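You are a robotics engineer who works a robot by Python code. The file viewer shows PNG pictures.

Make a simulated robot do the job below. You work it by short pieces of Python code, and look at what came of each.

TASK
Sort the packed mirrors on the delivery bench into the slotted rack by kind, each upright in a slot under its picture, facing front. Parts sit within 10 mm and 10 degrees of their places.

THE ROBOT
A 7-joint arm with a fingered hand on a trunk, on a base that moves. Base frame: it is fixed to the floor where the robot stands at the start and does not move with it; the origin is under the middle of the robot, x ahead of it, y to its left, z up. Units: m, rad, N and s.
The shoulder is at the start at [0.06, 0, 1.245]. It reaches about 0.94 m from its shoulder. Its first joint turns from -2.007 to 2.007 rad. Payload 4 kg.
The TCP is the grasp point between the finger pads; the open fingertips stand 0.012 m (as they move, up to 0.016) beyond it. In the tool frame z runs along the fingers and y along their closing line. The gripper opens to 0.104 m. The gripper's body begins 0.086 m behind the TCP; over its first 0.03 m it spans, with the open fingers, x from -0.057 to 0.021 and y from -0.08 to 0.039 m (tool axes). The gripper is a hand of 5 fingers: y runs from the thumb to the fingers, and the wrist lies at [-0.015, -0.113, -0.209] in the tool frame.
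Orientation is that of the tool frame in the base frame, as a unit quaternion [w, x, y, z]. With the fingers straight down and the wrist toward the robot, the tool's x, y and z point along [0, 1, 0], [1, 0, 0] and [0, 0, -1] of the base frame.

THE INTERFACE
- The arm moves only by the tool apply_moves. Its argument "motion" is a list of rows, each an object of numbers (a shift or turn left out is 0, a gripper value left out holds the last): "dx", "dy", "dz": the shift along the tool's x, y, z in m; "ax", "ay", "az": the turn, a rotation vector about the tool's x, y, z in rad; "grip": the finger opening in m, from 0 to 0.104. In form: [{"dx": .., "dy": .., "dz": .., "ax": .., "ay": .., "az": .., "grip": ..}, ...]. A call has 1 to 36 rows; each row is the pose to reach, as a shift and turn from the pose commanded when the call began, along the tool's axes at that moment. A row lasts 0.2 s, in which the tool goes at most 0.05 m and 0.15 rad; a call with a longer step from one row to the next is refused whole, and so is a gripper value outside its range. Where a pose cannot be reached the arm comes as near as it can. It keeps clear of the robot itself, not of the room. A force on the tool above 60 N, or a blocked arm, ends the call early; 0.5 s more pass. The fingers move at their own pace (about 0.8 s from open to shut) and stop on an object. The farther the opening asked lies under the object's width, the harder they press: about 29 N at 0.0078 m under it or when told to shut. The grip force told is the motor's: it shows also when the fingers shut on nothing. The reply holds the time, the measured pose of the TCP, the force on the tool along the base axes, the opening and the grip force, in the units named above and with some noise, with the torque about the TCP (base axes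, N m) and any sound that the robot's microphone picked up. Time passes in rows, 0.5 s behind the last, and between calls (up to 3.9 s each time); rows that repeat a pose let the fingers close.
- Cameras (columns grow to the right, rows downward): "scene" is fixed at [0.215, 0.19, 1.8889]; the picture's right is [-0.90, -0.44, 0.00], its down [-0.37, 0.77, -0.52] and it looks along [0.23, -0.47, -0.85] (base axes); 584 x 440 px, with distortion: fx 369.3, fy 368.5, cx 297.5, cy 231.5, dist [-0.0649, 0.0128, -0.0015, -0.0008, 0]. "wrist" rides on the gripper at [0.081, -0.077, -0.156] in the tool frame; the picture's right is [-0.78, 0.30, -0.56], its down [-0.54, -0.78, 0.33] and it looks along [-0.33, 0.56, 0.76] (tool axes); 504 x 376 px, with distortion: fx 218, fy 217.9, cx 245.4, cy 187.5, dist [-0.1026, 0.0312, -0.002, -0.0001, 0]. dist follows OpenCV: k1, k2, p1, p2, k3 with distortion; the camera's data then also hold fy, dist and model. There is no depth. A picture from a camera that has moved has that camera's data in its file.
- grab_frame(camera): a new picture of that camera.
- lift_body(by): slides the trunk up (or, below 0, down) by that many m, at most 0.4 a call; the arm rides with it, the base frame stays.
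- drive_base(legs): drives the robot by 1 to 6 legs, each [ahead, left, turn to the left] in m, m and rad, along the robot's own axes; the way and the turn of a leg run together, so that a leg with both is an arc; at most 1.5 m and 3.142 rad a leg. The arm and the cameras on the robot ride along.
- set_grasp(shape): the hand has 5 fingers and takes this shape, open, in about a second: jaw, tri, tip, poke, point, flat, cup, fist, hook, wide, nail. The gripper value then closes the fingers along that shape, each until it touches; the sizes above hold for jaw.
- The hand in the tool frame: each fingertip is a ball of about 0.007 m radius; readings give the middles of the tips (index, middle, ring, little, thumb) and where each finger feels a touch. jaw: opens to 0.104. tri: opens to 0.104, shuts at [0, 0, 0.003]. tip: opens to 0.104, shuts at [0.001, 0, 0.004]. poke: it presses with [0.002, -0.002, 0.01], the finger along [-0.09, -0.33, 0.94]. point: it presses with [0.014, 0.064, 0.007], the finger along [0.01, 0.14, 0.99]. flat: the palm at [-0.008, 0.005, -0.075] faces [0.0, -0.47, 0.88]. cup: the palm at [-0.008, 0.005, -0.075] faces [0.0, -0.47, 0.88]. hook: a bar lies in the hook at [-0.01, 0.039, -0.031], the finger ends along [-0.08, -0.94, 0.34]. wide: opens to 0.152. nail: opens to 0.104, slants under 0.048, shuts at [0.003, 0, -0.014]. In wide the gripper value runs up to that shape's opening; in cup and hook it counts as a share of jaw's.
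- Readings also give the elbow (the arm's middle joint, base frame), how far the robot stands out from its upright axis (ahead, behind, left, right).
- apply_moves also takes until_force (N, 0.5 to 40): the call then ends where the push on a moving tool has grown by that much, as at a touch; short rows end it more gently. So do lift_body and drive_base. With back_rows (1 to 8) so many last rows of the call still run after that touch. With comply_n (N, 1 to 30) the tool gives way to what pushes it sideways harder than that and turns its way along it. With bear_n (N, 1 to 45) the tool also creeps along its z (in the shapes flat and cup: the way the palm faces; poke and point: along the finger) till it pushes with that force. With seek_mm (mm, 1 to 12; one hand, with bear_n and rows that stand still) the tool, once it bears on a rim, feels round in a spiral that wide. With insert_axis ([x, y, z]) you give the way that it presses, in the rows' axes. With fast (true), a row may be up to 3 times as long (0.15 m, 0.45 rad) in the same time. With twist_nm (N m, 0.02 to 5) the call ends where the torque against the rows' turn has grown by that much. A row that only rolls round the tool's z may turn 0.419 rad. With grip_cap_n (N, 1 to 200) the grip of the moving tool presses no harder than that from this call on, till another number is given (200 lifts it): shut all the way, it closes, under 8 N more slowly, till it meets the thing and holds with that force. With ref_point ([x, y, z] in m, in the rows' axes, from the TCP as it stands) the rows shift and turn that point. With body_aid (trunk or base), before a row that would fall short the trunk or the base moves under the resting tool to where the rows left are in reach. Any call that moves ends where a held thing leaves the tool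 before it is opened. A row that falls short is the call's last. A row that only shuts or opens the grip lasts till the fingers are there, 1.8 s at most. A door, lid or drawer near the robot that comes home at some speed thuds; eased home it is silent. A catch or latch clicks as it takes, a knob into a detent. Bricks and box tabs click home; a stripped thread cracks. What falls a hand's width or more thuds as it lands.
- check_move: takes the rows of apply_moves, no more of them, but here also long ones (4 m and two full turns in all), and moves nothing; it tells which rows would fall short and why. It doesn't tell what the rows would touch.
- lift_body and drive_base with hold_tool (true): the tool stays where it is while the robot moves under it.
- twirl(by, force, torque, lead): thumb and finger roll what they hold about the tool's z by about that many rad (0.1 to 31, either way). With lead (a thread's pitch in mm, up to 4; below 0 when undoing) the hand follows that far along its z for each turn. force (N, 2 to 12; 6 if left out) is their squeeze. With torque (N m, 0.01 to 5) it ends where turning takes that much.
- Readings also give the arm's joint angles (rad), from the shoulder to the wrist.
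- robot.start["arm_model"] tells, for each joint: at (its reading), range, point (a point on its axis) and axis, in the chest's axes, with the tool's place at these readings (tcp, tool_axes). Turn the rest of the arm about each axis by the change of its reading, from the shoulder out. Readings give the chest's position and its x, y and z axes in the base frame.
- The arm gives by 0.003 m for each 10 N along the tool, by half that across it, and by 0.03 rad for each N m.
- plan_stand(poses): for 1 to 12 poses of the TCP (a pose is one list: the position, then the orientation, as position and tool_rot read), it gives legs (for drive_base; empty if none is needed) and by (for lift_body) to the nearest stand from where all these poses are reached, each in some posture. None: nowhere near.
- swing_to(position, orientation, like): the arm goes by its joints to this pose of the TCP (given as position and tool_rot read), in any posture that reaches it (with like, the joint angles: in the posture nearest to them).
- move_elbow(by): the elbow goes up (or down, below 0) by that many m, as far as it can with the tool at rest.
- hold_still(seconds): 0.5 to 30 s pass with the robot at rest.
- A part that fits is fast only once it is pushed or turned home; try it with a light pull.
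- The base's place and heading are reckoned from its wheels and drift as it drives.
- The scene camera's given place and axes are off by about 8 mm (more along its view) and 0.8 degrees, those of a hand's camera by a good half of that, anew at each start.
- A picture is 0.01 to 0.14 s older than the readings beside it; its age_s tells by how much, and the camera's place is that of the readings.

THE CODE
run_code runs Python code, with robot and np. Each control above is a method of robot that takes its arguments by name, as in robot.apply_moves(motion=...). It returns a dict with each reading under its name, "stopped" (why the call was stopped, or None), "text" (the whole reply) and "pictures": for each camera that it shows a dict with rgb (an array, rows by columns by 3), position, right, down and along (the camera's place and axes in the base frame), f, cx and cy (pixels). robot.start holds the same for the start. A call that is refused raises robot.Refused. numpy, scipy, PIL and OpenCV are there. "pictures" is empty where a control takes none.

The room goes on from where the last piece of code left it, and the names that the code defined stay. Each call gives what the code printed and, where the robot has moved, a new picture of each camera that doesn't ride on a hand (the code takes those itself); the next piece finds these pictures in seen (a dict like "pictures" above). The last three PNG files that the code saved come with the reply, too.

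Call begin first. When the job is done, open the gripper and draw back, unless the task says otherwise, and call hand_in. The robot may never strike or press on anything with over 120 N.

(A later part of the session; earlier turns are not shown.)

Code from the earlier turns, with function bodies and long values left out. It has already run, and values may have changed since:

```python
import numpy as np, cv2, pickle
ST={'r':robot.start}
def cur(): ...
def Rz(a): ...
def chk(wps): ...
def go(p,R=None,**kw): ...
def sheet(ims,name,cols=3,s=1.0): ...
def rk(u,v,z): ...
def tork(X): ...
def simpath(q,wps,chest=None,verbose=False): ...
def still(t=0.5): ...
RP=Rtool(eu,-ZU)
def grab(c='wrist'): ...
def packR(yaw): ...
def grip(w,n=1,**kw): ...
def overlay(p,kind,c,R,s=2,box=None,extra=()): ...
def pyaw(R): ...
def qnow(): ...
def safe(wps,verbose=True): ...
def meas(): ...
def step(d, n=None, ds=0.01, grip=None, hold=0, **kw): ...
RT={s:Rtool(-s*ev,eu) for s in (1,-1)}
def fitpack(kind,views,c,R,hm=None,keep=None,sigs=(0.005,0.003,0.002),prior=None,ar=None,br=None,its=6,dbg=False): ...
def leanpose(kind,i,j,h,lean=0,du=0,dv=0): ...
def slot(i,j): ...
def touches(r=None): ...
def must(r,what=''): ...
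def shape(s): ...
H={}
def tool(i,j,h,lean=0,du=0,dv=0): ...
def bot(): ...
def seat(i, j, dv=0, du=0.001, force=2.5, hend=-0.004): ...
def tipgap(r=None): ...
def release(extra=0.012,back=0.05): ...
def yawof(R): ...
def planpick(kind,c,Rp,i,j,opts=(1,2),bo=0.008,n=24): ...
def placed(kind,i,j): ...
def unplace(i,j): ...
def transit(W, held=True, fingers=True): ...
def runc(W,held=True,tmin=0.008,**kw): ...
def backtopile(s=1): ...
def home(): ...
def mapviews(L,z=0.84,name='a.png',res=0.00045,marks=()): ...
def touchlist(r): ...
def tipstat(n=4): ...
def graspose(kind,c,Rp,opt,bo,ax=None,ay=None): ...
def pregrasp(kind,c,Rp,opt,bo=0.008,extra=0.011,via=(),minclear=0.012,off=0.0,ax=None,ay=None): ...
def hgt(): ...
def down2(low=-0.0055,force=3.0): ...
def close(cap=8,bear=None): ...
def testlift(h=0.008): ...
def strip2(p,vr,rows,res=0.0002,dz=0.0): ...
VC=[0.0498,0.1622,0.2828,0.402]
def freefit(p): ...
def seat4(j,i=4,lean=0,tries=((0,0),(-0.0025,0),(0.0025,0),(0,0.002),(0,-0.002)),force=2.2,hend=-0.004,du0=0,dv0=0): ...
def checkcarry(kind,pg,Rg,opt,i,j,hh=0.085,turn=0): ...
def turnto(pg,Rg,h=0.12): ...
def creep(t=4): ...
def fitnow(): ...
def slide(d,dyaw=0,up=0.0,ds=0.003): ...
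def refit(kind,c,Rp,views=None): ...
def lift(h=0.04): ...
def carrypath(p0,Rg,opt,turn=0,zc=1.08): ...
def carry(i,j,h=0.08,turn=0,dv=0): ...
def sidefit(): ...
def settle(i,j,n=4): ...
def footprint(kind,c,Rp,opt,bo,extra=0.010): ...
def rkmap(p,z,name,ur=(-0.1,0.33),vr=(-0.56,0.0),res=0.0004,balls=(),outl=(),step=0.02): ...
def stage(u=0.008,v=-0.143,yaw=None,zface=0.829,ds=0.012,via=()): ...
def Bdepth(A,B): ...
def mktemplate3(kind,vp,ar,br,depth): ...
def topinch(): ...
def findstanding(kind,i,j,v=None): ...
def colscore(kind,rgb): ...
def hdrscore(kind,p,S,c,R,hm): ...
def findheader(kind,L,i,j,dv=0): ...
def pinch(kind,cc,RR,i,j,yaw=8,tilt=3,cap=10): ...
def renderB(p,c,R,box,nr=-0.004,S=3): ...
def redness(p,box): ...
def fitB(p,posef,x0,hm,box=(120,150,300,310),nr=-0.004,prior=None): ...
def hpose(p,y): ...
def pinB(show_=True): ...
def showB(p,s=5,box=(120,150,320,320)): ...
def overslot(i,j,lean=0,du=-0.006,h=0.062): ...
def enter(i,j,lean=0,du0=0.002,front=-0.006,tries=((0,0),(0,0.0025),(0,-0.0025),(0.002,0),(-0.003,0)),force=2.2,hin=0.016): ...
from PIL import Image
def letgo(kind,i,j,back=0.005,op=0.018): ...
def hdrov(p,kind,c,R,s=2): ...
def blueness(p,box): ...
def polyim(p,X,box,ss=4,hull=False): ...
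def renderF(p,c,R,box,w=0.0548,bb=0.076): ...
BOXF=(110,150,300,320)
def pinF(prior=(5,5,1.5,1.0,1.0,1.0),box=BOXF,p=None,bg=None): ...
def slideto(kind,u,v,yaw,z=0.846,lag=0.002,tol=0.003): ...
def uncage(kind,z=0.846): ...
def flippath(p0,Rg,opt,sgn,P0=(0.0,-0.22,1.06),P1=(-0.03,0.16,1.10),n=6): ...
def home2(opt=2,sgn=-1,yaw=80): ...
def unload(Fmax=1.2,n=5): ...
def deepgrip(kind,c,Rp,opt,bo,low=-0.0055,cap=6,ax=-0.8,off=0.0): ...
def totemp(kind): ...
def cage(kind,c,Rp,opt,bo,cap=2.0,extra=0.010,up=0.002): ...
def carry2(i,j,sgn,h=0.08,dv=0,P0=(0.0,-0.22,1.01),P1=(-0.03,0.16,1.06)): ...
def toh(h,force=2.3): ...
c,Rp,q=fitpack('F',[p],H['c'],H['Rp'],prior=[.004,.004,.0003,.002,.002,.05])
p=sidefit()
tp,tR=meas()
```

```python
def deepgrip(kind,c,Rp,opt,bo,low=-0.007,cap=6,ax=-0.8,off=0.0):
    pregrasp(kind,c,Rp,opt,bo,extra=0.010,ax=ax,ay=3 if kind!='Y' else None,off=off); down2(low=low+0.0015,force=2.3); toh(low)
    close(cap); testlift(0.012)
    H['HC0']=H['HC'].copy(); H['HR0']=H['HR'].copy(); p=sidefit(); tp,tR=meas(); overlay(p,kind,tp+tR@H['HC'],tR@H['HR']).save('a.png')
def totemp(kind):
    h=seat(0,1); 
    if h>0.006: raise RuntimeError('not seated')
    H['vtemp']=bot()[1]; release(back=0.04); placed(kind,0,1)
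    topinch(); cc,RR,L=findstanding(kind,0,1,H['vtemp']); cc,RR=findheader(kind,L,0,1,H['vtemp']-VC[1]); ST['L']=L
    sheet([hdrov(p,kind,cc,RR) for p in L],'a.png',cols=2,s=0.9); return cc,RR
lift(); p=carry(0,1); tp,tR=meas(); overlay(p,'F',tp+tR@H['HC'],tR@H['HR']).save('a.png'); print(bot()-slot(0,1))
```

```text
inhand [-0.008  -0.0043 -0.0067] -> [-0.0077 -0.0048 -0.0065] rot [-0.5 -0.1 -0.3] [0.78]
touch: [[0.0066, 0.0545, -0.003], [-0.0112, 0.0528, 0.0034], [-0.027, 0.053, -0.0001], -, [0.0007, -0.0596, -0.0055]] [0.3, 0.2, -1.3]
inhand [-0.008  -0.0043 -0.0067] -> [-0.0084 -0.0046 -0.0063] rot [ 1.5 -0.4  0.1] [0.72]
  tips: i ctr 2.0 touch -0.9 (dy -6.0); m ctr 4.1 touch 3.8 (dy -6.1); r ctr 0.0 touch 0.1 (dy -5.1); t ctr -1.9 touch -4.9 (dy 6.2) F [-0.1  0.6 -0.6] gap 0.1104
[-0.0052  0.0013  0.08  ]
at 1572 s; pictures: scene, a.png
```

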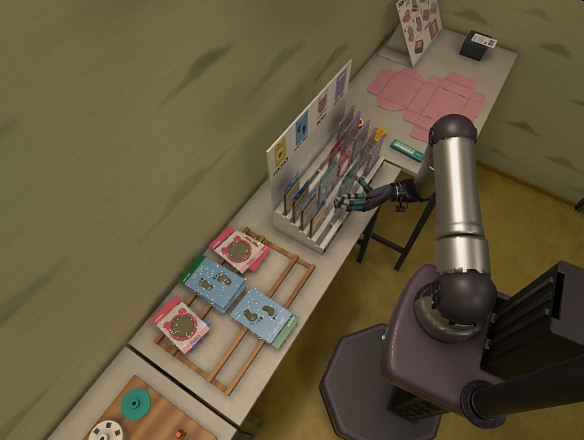

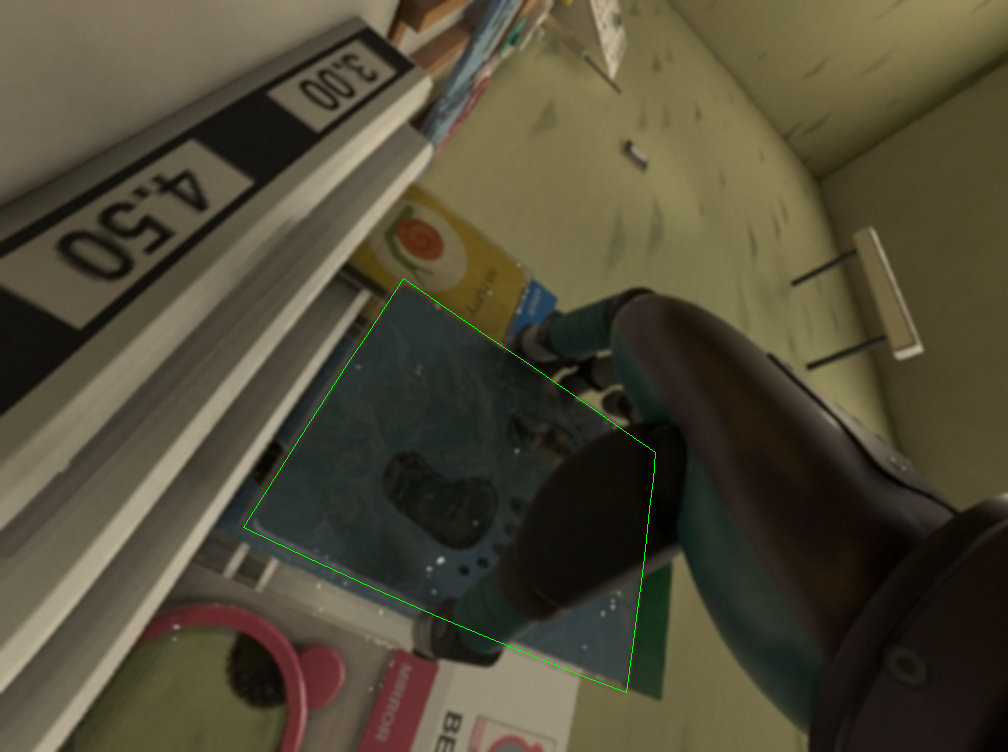

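```python
cc,RR=totemp('F')
```

```text
at mouth [-0.0005 -0.0001  0.0417]
seat [ 0.0012 -0.0005  0.0017] stopped [-1.09, 0.08, 0.11] touch: [[0.0061, 0.0537, -0.0024], [-0.0113, 0.0529, 0.0043], [-0.0268, 0.0535, 0.0002], -, [0.0, -0.0597, -0.0047]]
open 0.1233 no touch
standing: pivot [0.0054 0.1603 0.9807] rot [-4.1  0.6 -0. ] [0.62 0.63]
header: lean 1.4 dv -0.0006 dz 0.0094 score 0.37 pivot [-0.0036  0.1616  0.9893]
at 1601 s; pictures: scene, a.png
```

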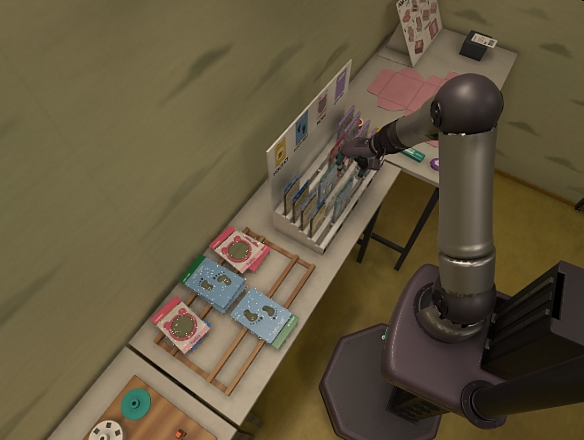

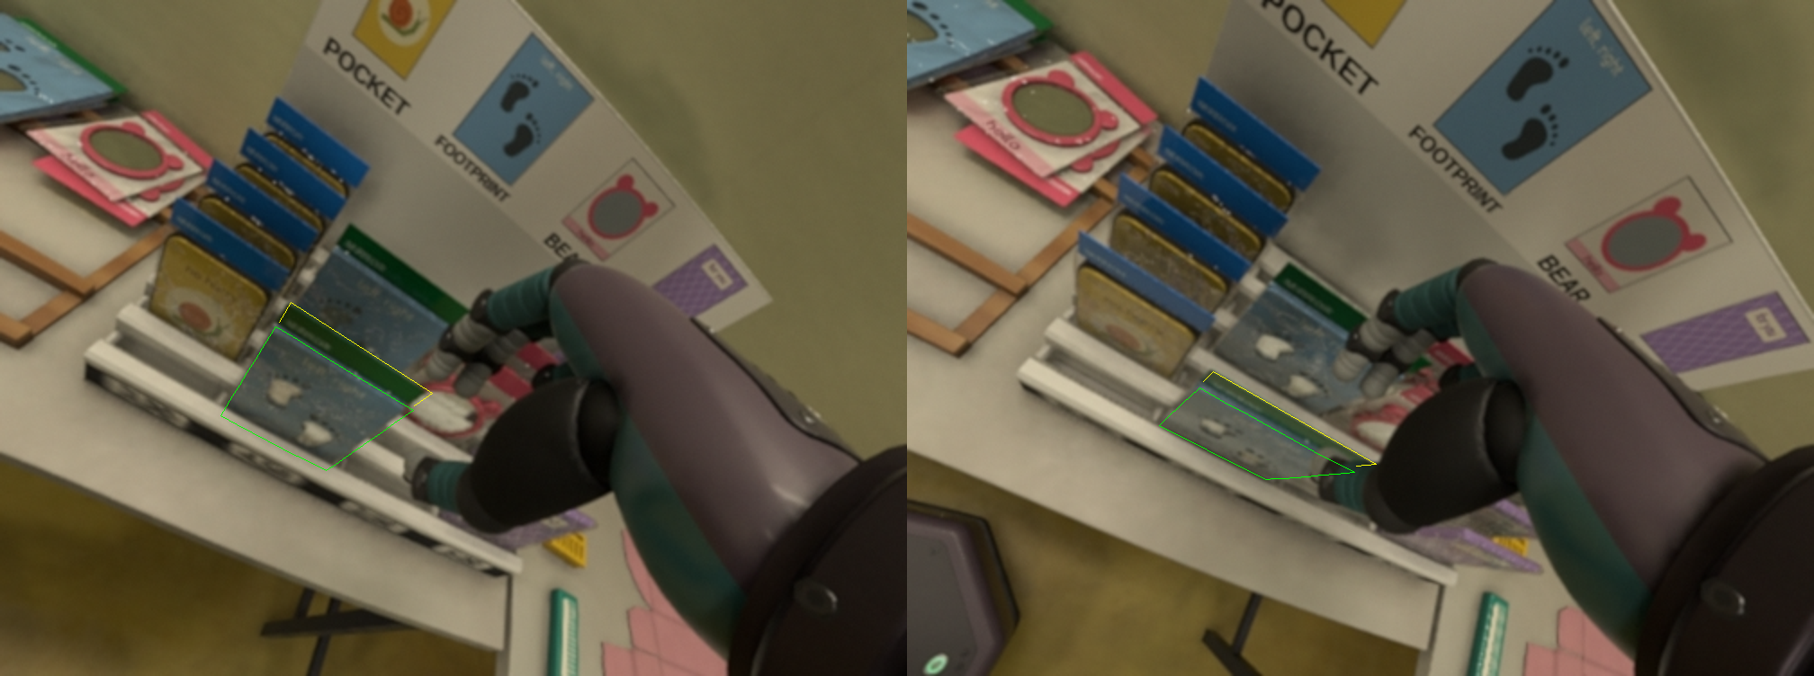

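```python
cc,RR=leanpose('F',0,1,0,0.3,0,-0.0008); grip(0.024)
pinch('F',cc,RR,0,1); p=pinF()
```

```text
pinched 0.0002 9.3 [0.44, 0.09, 0.1] touch: [[0.0096, 0.0008, 0.0044], [-0.0082, -0.0011, 0.0019], -, -, [-0.0005, -0.0019, 0.0036]]
piv [0.0004 0.0005 0.0033]
out [-0.02, 0.06, -0.73] touch: [[0.009, 0.0001, 0.0037], [-0.009, 0.0002, 0.0035], -, -, [0.0011, -0.0017, 0.0025]]
pinF [-1.2  5.6 -0.7  1.   0.8 -0.2] 3635 levels -0.006 -0.105 bottom [-0.0025  0.1565  0.8751]
at 1615 s; pictures: scene, a.png
```

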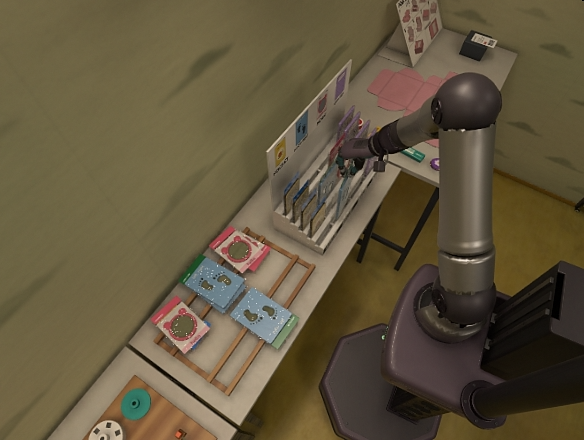

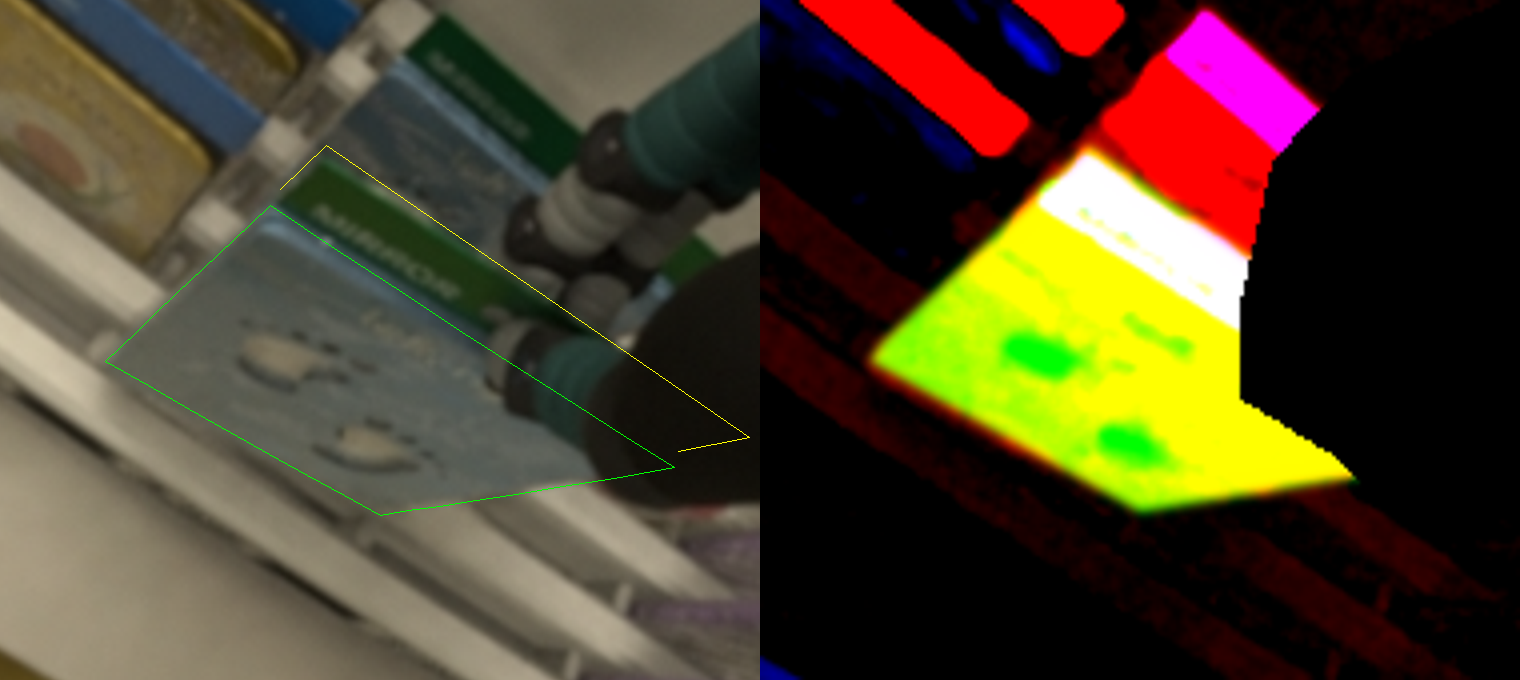

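```python
T,dz=overslot(3,1); print(dz); still(); p=pinF(); print(bot()-slot(3,1),qnow())
```

```text
0.11249999999999982
pinF [-1.1  6.2 -0.2  0.   0.7 -1.3] 3100 levels 0.001 -0.102 bottom [0.0906 0.164  1.0419]
[-0.006   0.0018  0.1744] [ 0.583  0.478 -0.349  1.525 -2.211 -0.82   1.801]
at 1620 s; pictures: scene, a.png
```

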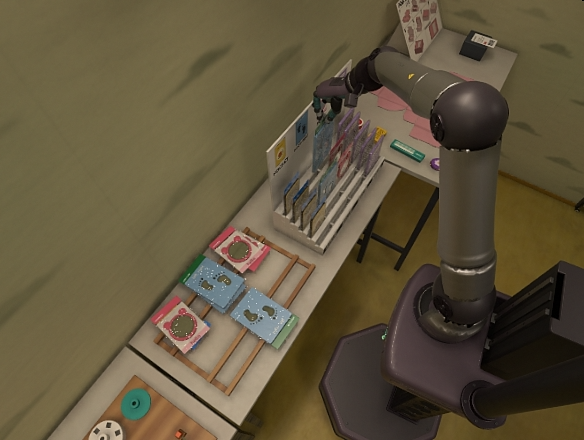

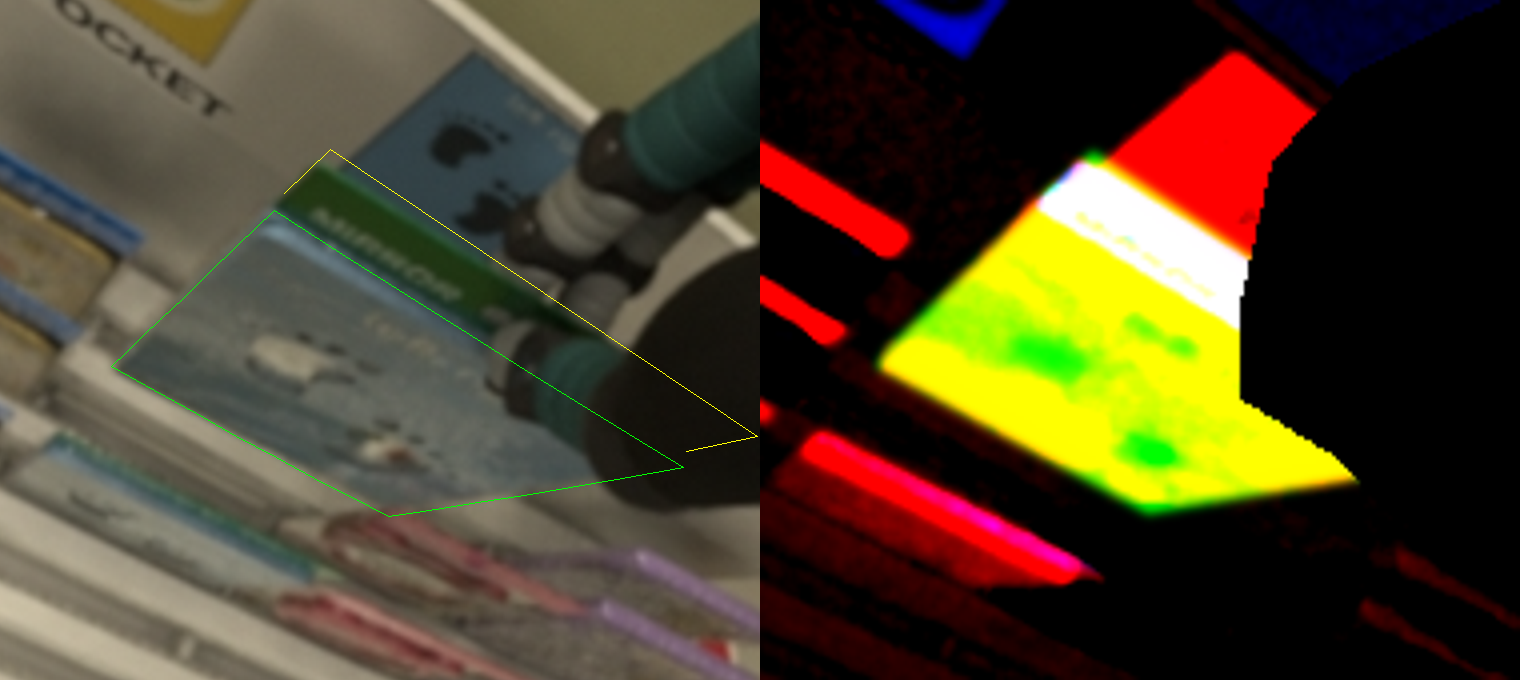

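```python
must(go(*tool(3,1,0.10,0,-0.004),ds=0.008,until_force=3),'down'); still(); p=pinF(); print(bot()-slot(3,1))
```

```text
pinF [ 3.6  3.7  1.3  0.3 -0.7 -0.6] 3901 levels 0.004 -0.097 bottom [0.1028 0.1706 0.9668]
[0.0062 0.0084 0.0993]
at 1624 s; pictures: scene, a.png
```

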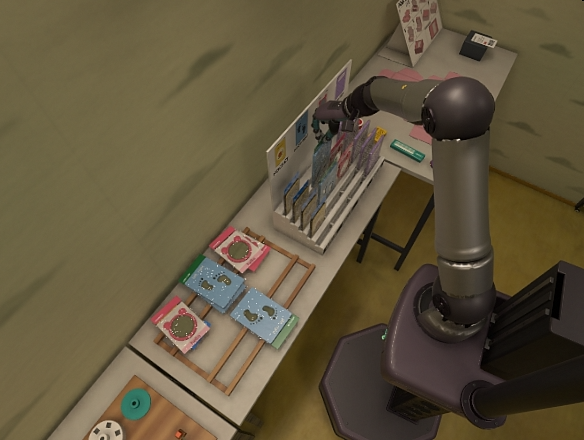

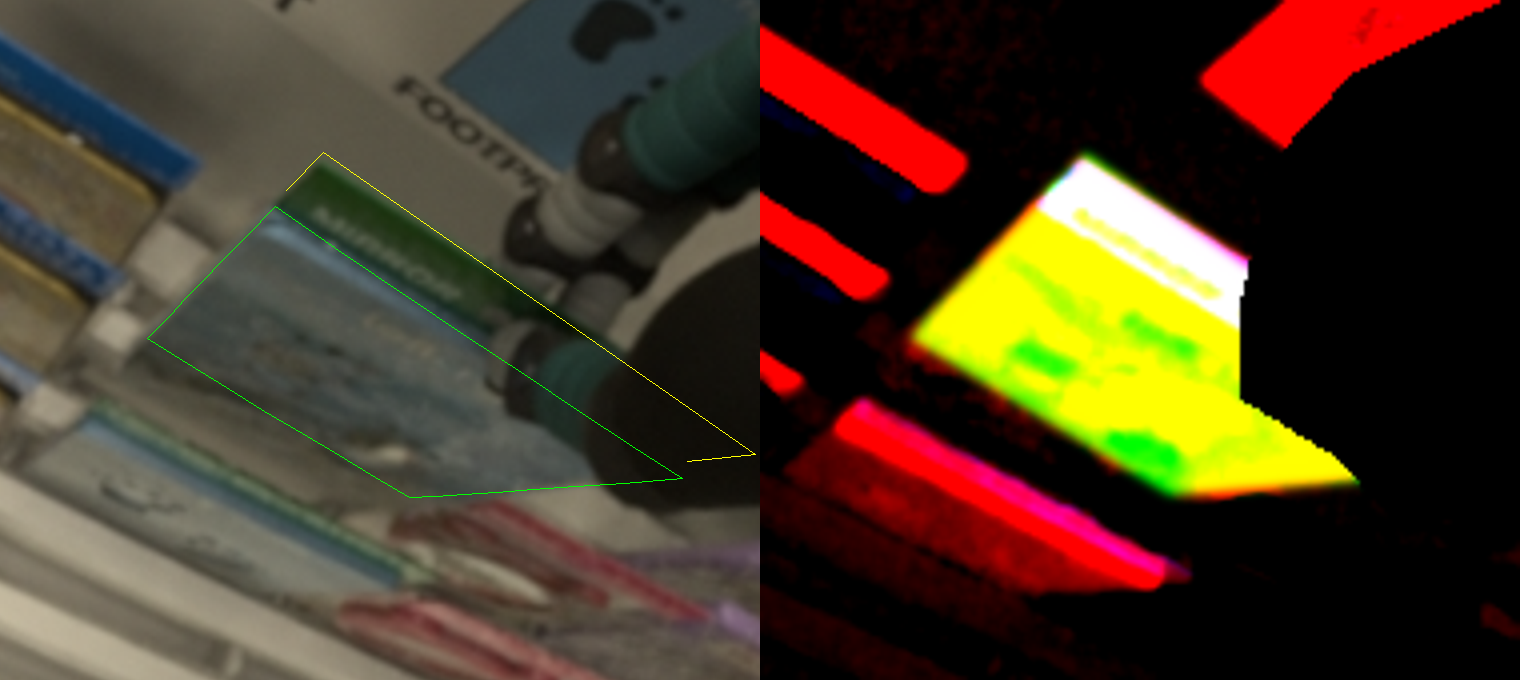

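```python
def sety(p,y,kind='F'):
    cc,RR=hpose(p,np.array(y,float)); H['HC'],H['HR']=p['tR'].T@(cc-p['tp']),p['tR'].T@RR
    q=dict(p); q['rgb']=np.uint8(np.clip(p['rgb'].astype(float)*1.7,0,255)); return hdrov(q,kind,cc,RR,4).crop([4*b for b in BOXF])
a=sety(p,[-1.1,6.2,-0.2,0,0.7,-1.3]); b=sety(p,[-0.3,6.2,0.2,0,-0.3,-0.6]); sheet([a,b],'a.png',cols=2); print(bot()-slot(3,1))
```

```text
[-0.0044  0.0047  0.0988]
at 1624 s; pictures: a.png
```

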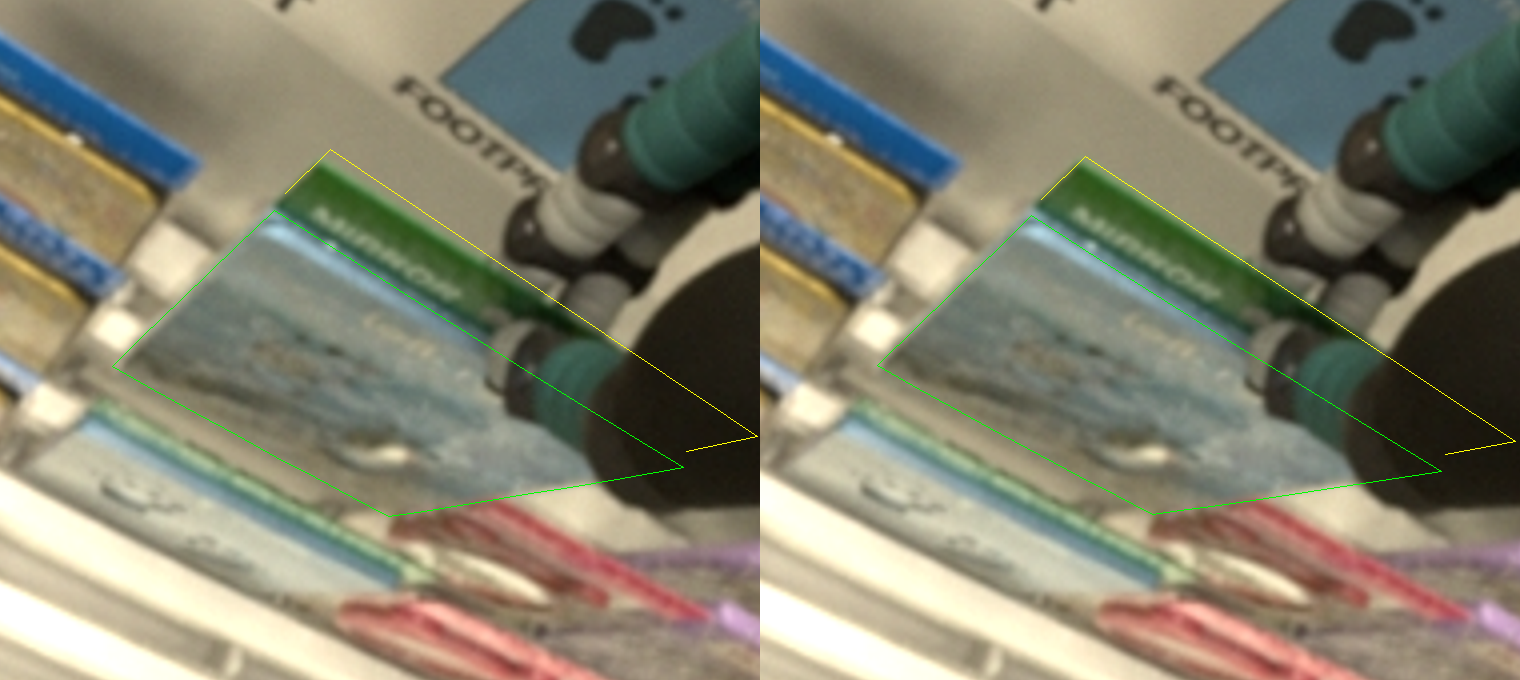

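```python
must(go(*tool(3,1,0.062,0,-0.005),ds=0.008,until_force=3),'down')
h=enter(3,1); print(h); h=settle(3,1); p=grab(); Image.fromarray(p['rgb']).resize((1008,752),Image.LANCZOS).save('a.png')
```

```text
try 0 0 [0.0029 0.0004 0.0389] -> [0.0034 0.0007 0.015 ] free [-0.2, 1.2, -1.5]
0.015040897385932617
 settle [0.0028 0.0013 0.0139] [ 0.09  0.15 -0.93]
 settle [ 0.0018 -0.0001  0.0006] [-0.19 -0.36 -0.21]
settled [ 0.0018 -0.0001  0.0006]
at 1639 s; pictures: scene, a.png
```

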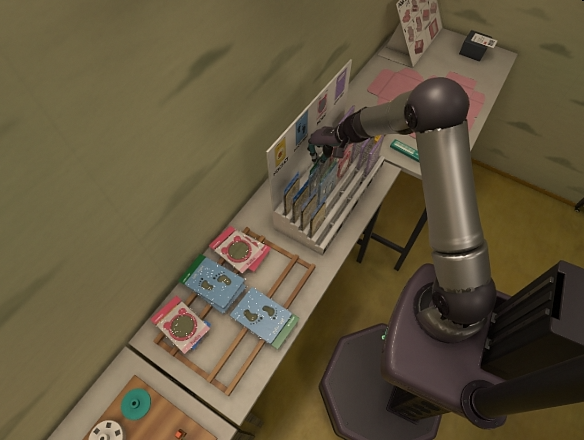

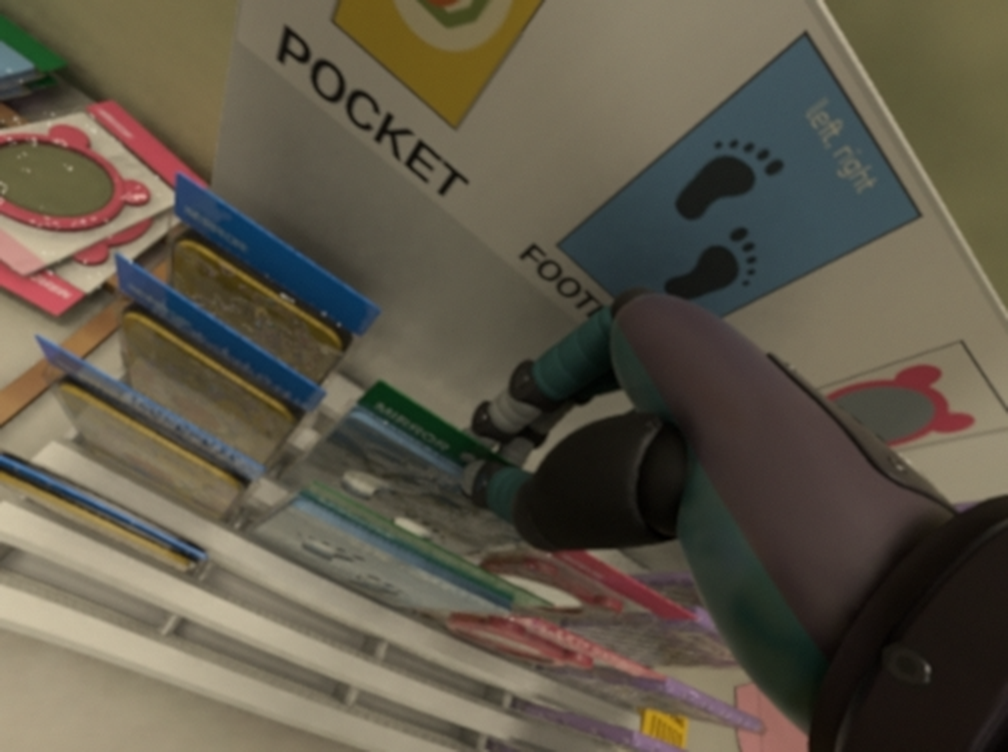

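```python
letgo('F',3,1,back=0.002,op=0.014); must(step([0,0,0.02],ds=0.01))
home(); shape('wide')
c,Rp=rk(0.024,-0.286,0.829),packR(172); pg,Rg=graspose('F',c,Rp,2,0.012); turnto(pg,Rg)
p=grab(); r=fitpack('F',[p],c,Rp,sigs=(0.008,0.005,0.003,0.0015),prior=[.006,.006,.0003,.002,.002,.08]); print(tork(r[0]),pyaw(r[1]),r[2]); c,Rp=np.r_[r[0][:2],0.829],packR(pyaw(r[1]))
pg,Rg=graspose('F',c,Rp,2,0.012)
rkmap(p,0.825,'a.png',ur=(-0.1,0.13),vr=(-0.40,-0.18),res=0.0003,balls=footprint('F',c,Rp,2,0.012),outl=[('F',c,Rp)])
W=flippath(pg,Rg,2,-1,(0.0,-0.24,1.06),(-0.03,0.15,1.105))+[(rk(*(slot(0,1)+[-0.008,0,0.17])),RT[-1]),(rk(*(slot(0,1)+[0,0,0.085])),RT[-1])]
q,o=simpath(qnow(),[(pg,Rg)]+W,verbose=True); print(chk([W[1],W[4],(W[7][0],Rz(-3)@W[7][1]),(W[8][0],Rz(-3)@W[8][1]),(W[9][0],Rz(-3)@W[9][1])])['text'].split('\n')[0][:300]);print(chk([W[1],W[4],(W[7][0],Rz(3)@W[7][1]),(W[8][0],Rz(3)@W[8][1]),(W[9][0],Rz(3)@W[9][1])])['text'].split('\n')[0][:300])
```

```text
back None [0.0, 0.1, 0.2]
open 0.0128 [0.09, -0.08, 0.18] no touch
home q [ 0.29   0.401  0.171  2.072 -2.239 -0.733  1.084]
q [ 0.218  0.874  0.223  1.812 -2.257 -0.668  0.892]
[ 0.0268 -0.2865  0.8289] 171.3233847672864 [0.73]
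  q [ 0.26  1.21  0.27  1.67 -2.19 -0.52  0.7 ] m 0.62 e 0.000 jump 0.07 (0.086, 'table', 2) elb [-0.06 -0.09  1.36]
  q [ 0.2   0.82  0.21  1.82 -2.26 -0.69  0.94] m 0.60 e 0.000 jump 0.08 (0.114, 'table', 2) elb [-0.13 -0.11  1.48]
  q [ 0.27  0.56  0.15  1.89 -2.36 -0.9   1.03] m 0.51 e 0.000 jump 0.07 (0.148, 'board', 18) elb [-0.2  -0.11  1.53]
  q [ 0.64  0.63  0.17  2.01 -2.   -1.05  0.75] m 0.58 e 0.000 jump 0.07 (0.138, 'board', 18) elb [-0.21 -0.03  1.52]
  q [ 0.93  0.77  0.15  2.07 -1.76 -1.28  0.65] m 0.59 e 0.000 jump 0.05 (0.118, 'p20', 2) elb [-0.22  0.04  1.49]
  q [ 1.15  0.94  0.14  2.1  -1.56 -1.47  0.68] m 0.54 e 0.000 jump 0.04 (0.113, 'p10', 2) elb [-0.25  0.1   1.45]
  q [ 1.32  1.06  0.18  2.16 -1.32 -1.59  0.78] m 0.42 e 0.000 jump 0.05 (0.114, 'p10', 2) elb [-0.28  0.15  1.41]
  q [ 1.45  1.13  0.3   2.25 -0.97 -1.62  0.92] m 0.39 e 0.000 jump 0.07 (0.124, 'p10', 2) elb [-0.32  0.17  1.39]
  q [ 1.54  1.11  0.52  2.33 -0.48 -1.55  1.06] m 0.32 e 0.000 jump 0.09 (0.136, 'p10', 2) elb [-0.35  0.17  1.4 ]
  q [ 1.43  1.48  0.4   2.02 -0.59 -1.62  1.05] m 0.38 e 0.000 jump 0.08 (0.095, 'p10', 2) elb [-0.31  0.2   1.27]
  q [ 1.38  1.7   0.35  1.78 -0.64 -1.63  1.09] m 0.37 e 0.000 jump 0.09 (0.041, 'w0', 2) elb [-0.29  0.19  1.19]
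every row is in reach
every row is in reach
at 1653 s; pictures: scene, a.png
```

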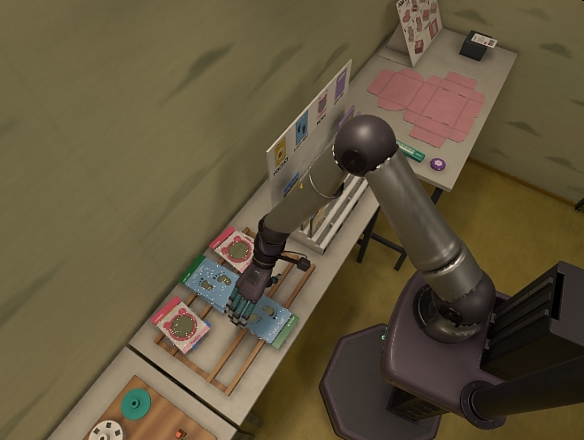

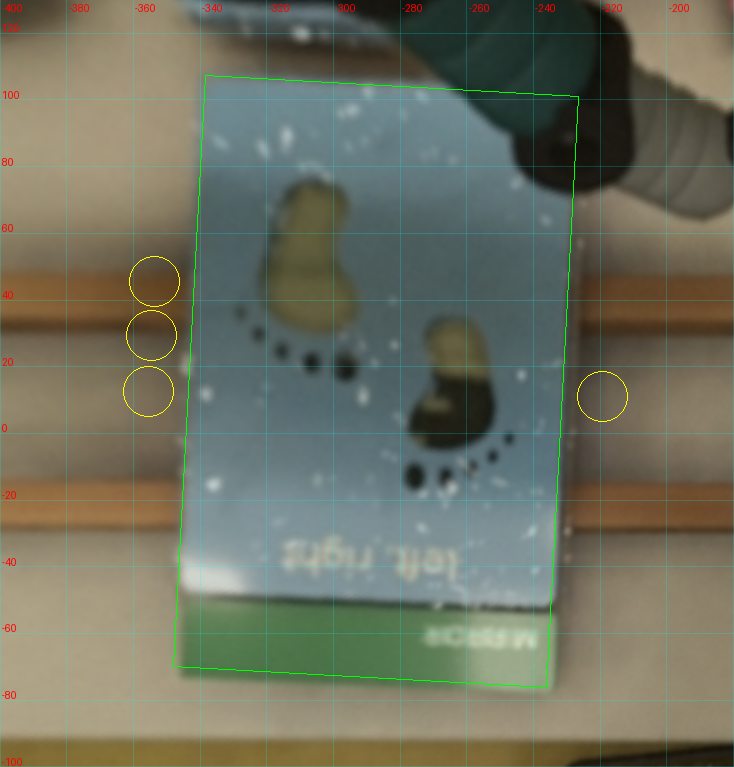

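```python
cage('F',c,Rp,2,0.022,cap=2.5)
p=slideto('F',0.012,-0.2865,174,z=0.829,tol=0.002,lag=0.001)
c,Rp,p=uncage('F',z=0.829)
rkmap(p,0.823,'a.png',ur=(-0.1,0.13),vr=(-0.40,-0.18),res=0.0003,balls=footprint('F',c,Rp,2,0.012),outl=[('F',c,Rp)])
```

```text
q [ 0.21  0.91  0.23  1.83 -2.23 -0.6   0.86] m 0.63 e 0.000 jump 0.07 (0.169, 'board', 18) elb [-0.11 -0.11  1.45]
  q [ 0.25  1.2   0.28  1.7  -2.18 -0.48  0.69] m 0.65 e 0.000 jump 0.07 (0.086, 'table', 2) elb [-0.07 -0.09  1.37]
gap 0.1219
down: h -0.0053 free no touch [-0.6, 0.1, 0.3]
h -0.0016 [-0.66, -0.21, 2.95]
h -0.0025 [-0.46, -0.35, 2.07]
h -0.0024 [-0.09, 0.15, 0.92]
  tips: i ctr 2.1 touch 1.1 (dy -5.8); r ctr -0.8 touch -1.6 (dy -5.9); t ctr -1.3 touch 0.1 (dy 6.7) F [0.4 0.  0.1] gap 0.1125
pack [ 0.0278 -0.2853  0.8287] 170.9 [0.7] to go [-0.0156  0.0028  0.    ] 3.1
slide None [0.1, 0.4, 0.3]
  tips: i ctr 2.6 touch 1.9 (dy -5.9); r ctr -1.2 touch 0.5 (dy -5.9); t ctr -0.8 touch 1.3 (dy 6.0) F [-0.1 -0.1 -0.2] gap 0.1116
pack [ 0.0119 -0.2879  0.8291] 174.2 [0.72] to go [-0.0001 -0.0014  0.    ] -0.2
lies at [ 0.0125 -0.2854  0.829 ] 174.22151235163628 [0.7]
at 1672 s; pictures: scene, a.png
```

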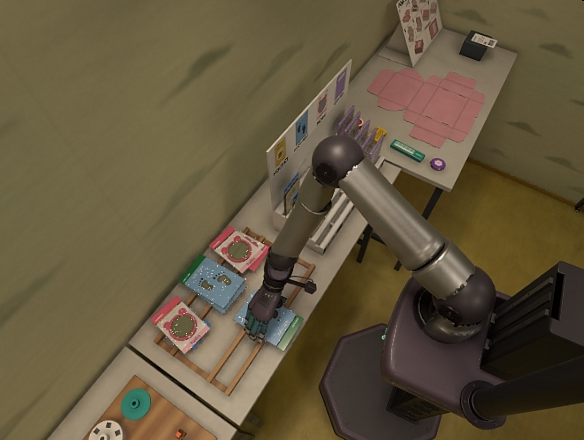

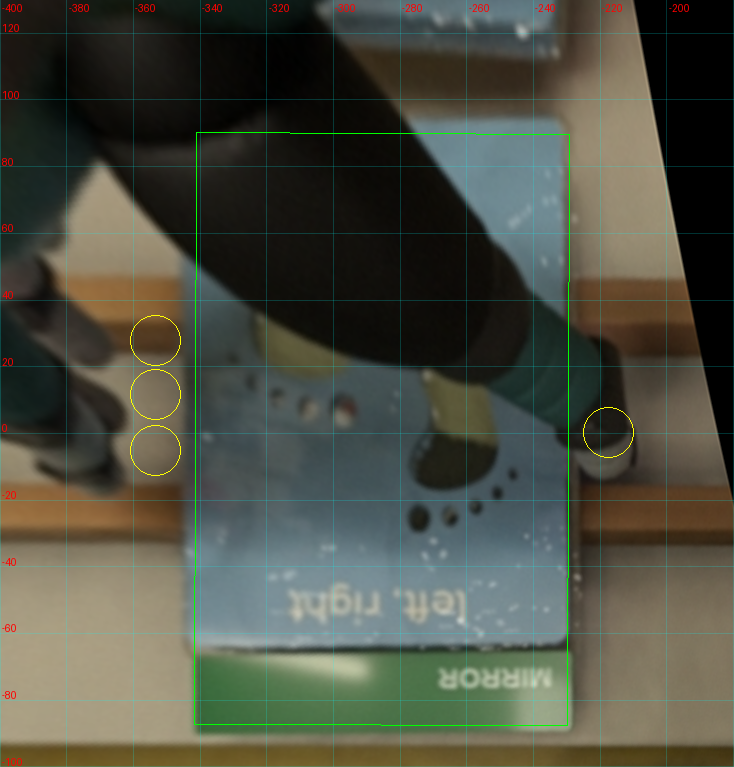

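```python
deepgrip('F',c,Rp,2,0.013,low=-0.007)
```

```text
q [ 0.22  0.92  0.23  1.83 -2.25 -0.64  0.83] m 0.61 e 0.000 jump 0.08 (0.127, 'table', 2) elb [-0.11 -0.11  1.45]
  q [ 0.25  1.2   0.27  1.7  -2.21 -0.52  0.66] m 0.63 e 0.000 jump 0.07 (0.086, 'table', 2) elb [-0.07 -0.09  1.36]
gap 0.1225
down: h -0.0062 free no touch [-0.1, 0.4, -0.4]
h -0.0066
closed h -0.0044 6.7 [-0.49, -0.85, 1.54] None
  tips: i ctr 2.8 touch -2.3 (dy -6.4); m ctr 4.3 touch 3.8 (dy -4.9); r ctr -0.8 touch -0.1 (dy -5.1); t ctr -2.5 touch -4.3 (dy 6.7) F [ 0.4 -0.   0. ] gap 0.1109
  tips: i ctr 2.8 touch -2.5 (dy -7.0); m ctr 4.3 touch 4.2 (dy -6.5); r ctr 0.0 touch -0.2 (dy -3.9); t ctr -2.8 touch -3.7 (dy 5.7) F [-0.1 -0.5 -1. ] gap 0.1113
  tips: i ctr 3.4 touch -2.5 (dy -5.3); m ctr 4.0 touch 4.2 (dy -4.8); r ctr 0.0 touch 0.3 (dy -5.3); t ctr -2.9 touch -4.0 (dy 5.9) F [ 0.2  0.  -0.4] gap 0.1105
inhand [-0.0139  0.     -0.0068] -> [-0.0144 -0.0047 -0.0056] rot [ 0.8 -0.2  0.8] [0.71]
at 1691 s; pictures: scene, a.png
```

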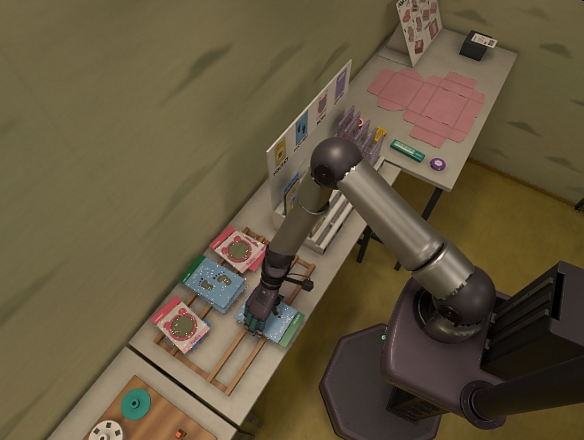

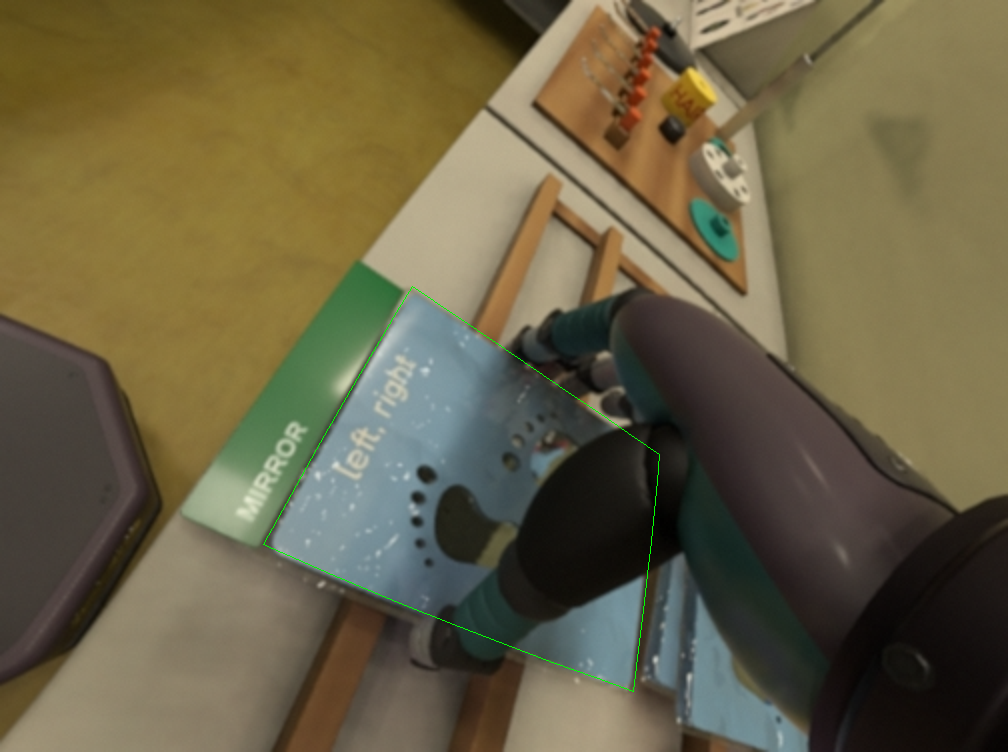

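```python
lift(); tp,tR=cur(); P0,P1=(0.0,-0.26,1.07),(-0.035,0.15,1.115)
W=flippath(tp,tR,2,-1,P0,P1); print(transit(W,True))
p=carry2(0,1,-1,P0=P0,P1=P1); tp,tR=meas(); overlay(p,'F',tp+tR@H['HC'],tR@H['HR']).save('a.png'); print(bot()-slot(0,1),qnow()); safe([tool(0,1,0.04),tool(0,1,-0.004)])
```

```text
inhand [-0.0144 -0.0047 -0.0056] -> [-0.014  -0.0049 -0.0054] rot [-0.3  0.3  0.1] [0.72]
touch: [[0.0062, 0.0505, -0.003], [-0.0113, 0.0504, 0.0041], [-0.0271, 0.0512, -0.0002], -, [-0.0008, -0.0617, -0.004]] [-0.1, 0.3, -0.5]
[(0.073, 'table'), (0.166, 'table'), (0.112, 'p30'), (0.052, 'p20'), (0.033, 'p10'), (0.038, 'p21'), (0.038, 'p21'), (0.059, 'p21')]
half [ 1.117  0.916  0.133  2.117 -1.562 -1.489  0.665] touch: [[0.006, 0.0515, -0.0018], [-0.0101, 0.0507, 0.0043], [-0.0271, 0.0509, -0.0001], -, [-0.0003, -0.0624, -0.0032]]
inhand [-0.0144 -0.0047 -0.0056] -> [-0.0132 -0.0058 -0.0057] rot [-0.7  0.7 -0.1] [0.75]
  tips: i ctr 3.0 touch -1.9 (dy -6.6); m ctr 4.0 touch 4.2 (dy -5.4); r ctr 0.0 touch -0.3 (dy -5.4); t ctr -2.9 touch -4.0 (dy 5.9) F [ 0.6  0.4 -1.1] gap 0.1108
[-0.0075 -0.0011  0.0812] [ 1.407  1.484  0.389  1.998 -0.571 -1.651  1.108]
  q [ 1.37  1.61  0.37  1.87 -0.59 -1.67  1.12] m 0.34 e 0.000 jump 0.07 (0.065, 'w0', 2) elb [-0.29  0.19  1.23]
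  q [ 1.35  1.72  0.34  1.74 -0.61 -1.67  1.14] m 0.33 e 0.000 jump 0.07 (0.038, 'w0', 2) elb [-0.28  0.19  1.19]
  check: every row is in reach
at 1705 s; pictures: scene, a.png
```

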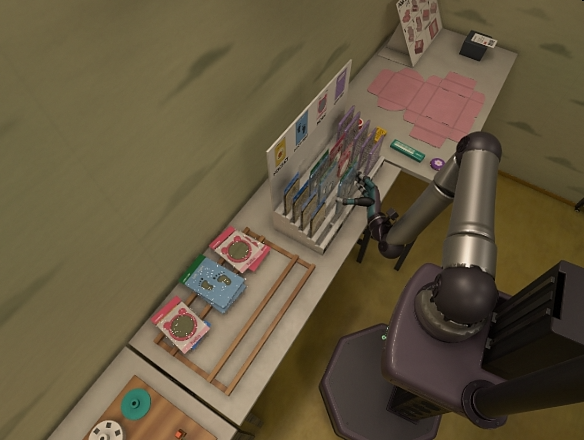

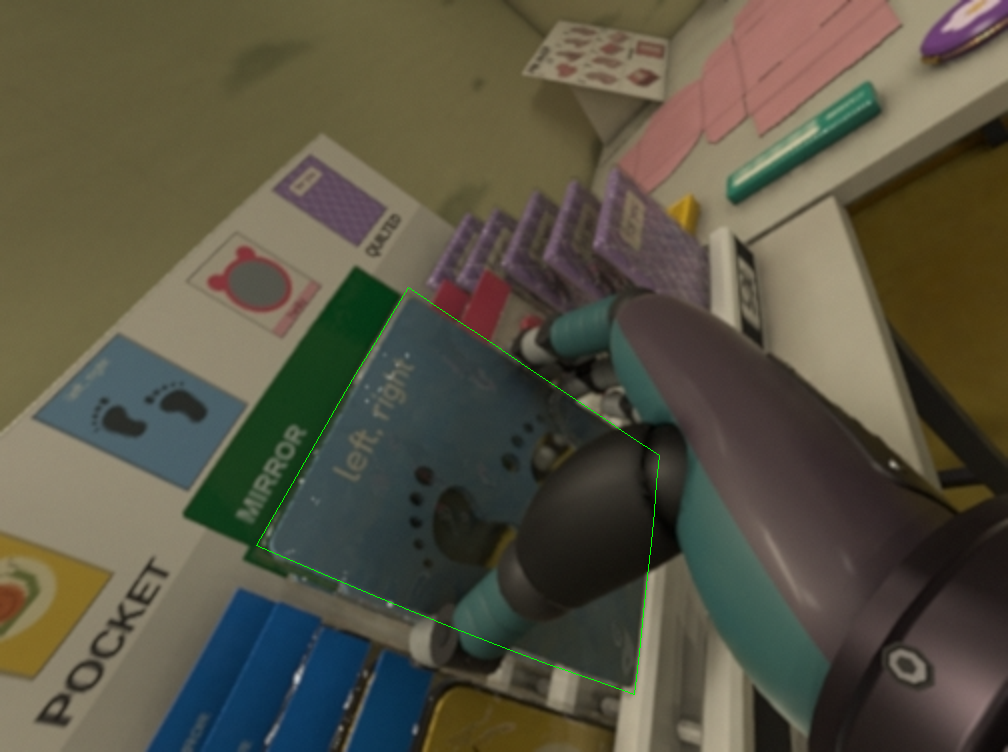

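```python
h=seat(0,1); print(h)
if h<0.006:
    H['vtemp']=bot()[1]; release(back=0.04); placed('F',0,1)
    W=[(rk(-0.04,0.18,1.13),RT[-1]),(rk(-0.05,0.16,1.14),RP)]; safe(W); print(transit(W,False))
```

```text
at mouth [0.0006 0.0011 0.0397]
seat [ 0.0007 -0.0002  0.0013] stopped [-0.23, -0.51, 0.57] touch: [[0.0068, 0.0508, -0.0006], [-0.0101, 0.0515, 0.0034], [-0.0263, 0.0512, 0.0013], -, [0.0016, -0.0628, -0.0041]]
0.0012758583670139378
open 0.1252 touch: [-, -, -, -, [0.0004, -0.0607, -0.0074]]
  q [ 1.53  0.97  0.45  2.32 -0.49 -1.48  1.21] m 0.33 e 0.000 jump 0.11 (0.103, 'p01', 2) elb [-0.35  0.15  1.44]
  q [ 1.11  0.34  0.07  1.92 -2.28 -0.66  1.56] m 0.34 e 0.000 jump 0.11 (0.141, 'p01', 2) elb [-0.33 -0.04  1.57]
  check: every row is in reach
[(0.048, 'p01'), (0.106, 'p01')]
at 1723 s; pictures: scene
```

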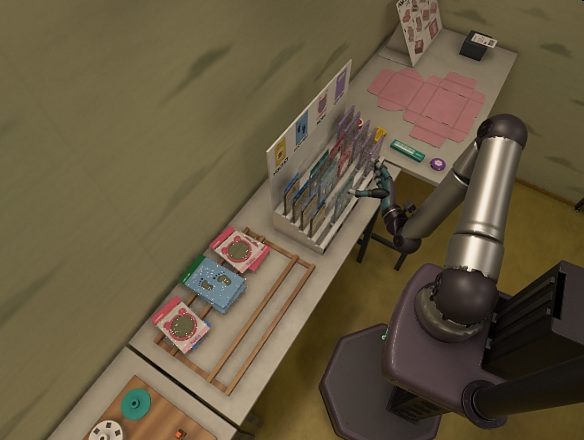

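```python
runc(W,held=False); print(qnow()); shape('tri'); grip(0.030)
cc,RR,L=findstanding('F',0,1,H['vtemp']); cc,RR=findheader('F',L,0,1,H['vtemp']-VC[1]); ST['L']=L
sheet([hdrov(p,'F',cc,RR) for p in L],'a.png',cols=2,s=0.9)
```

```text
[ 1.096  0.342  0.056  1.92  -2.269 -0.663  1.546]
standing: pivot [0.0051 0.1644 0.9808] rot [-3.9  0.7 -0.1] [0.62 0.62]
header: lean 1.1 dv 0.0036 dz 0.0082 score 0.35 pivot [-0.0028  0.1658  0.9882]
at 1734 s; pictures: scene, a.png
```

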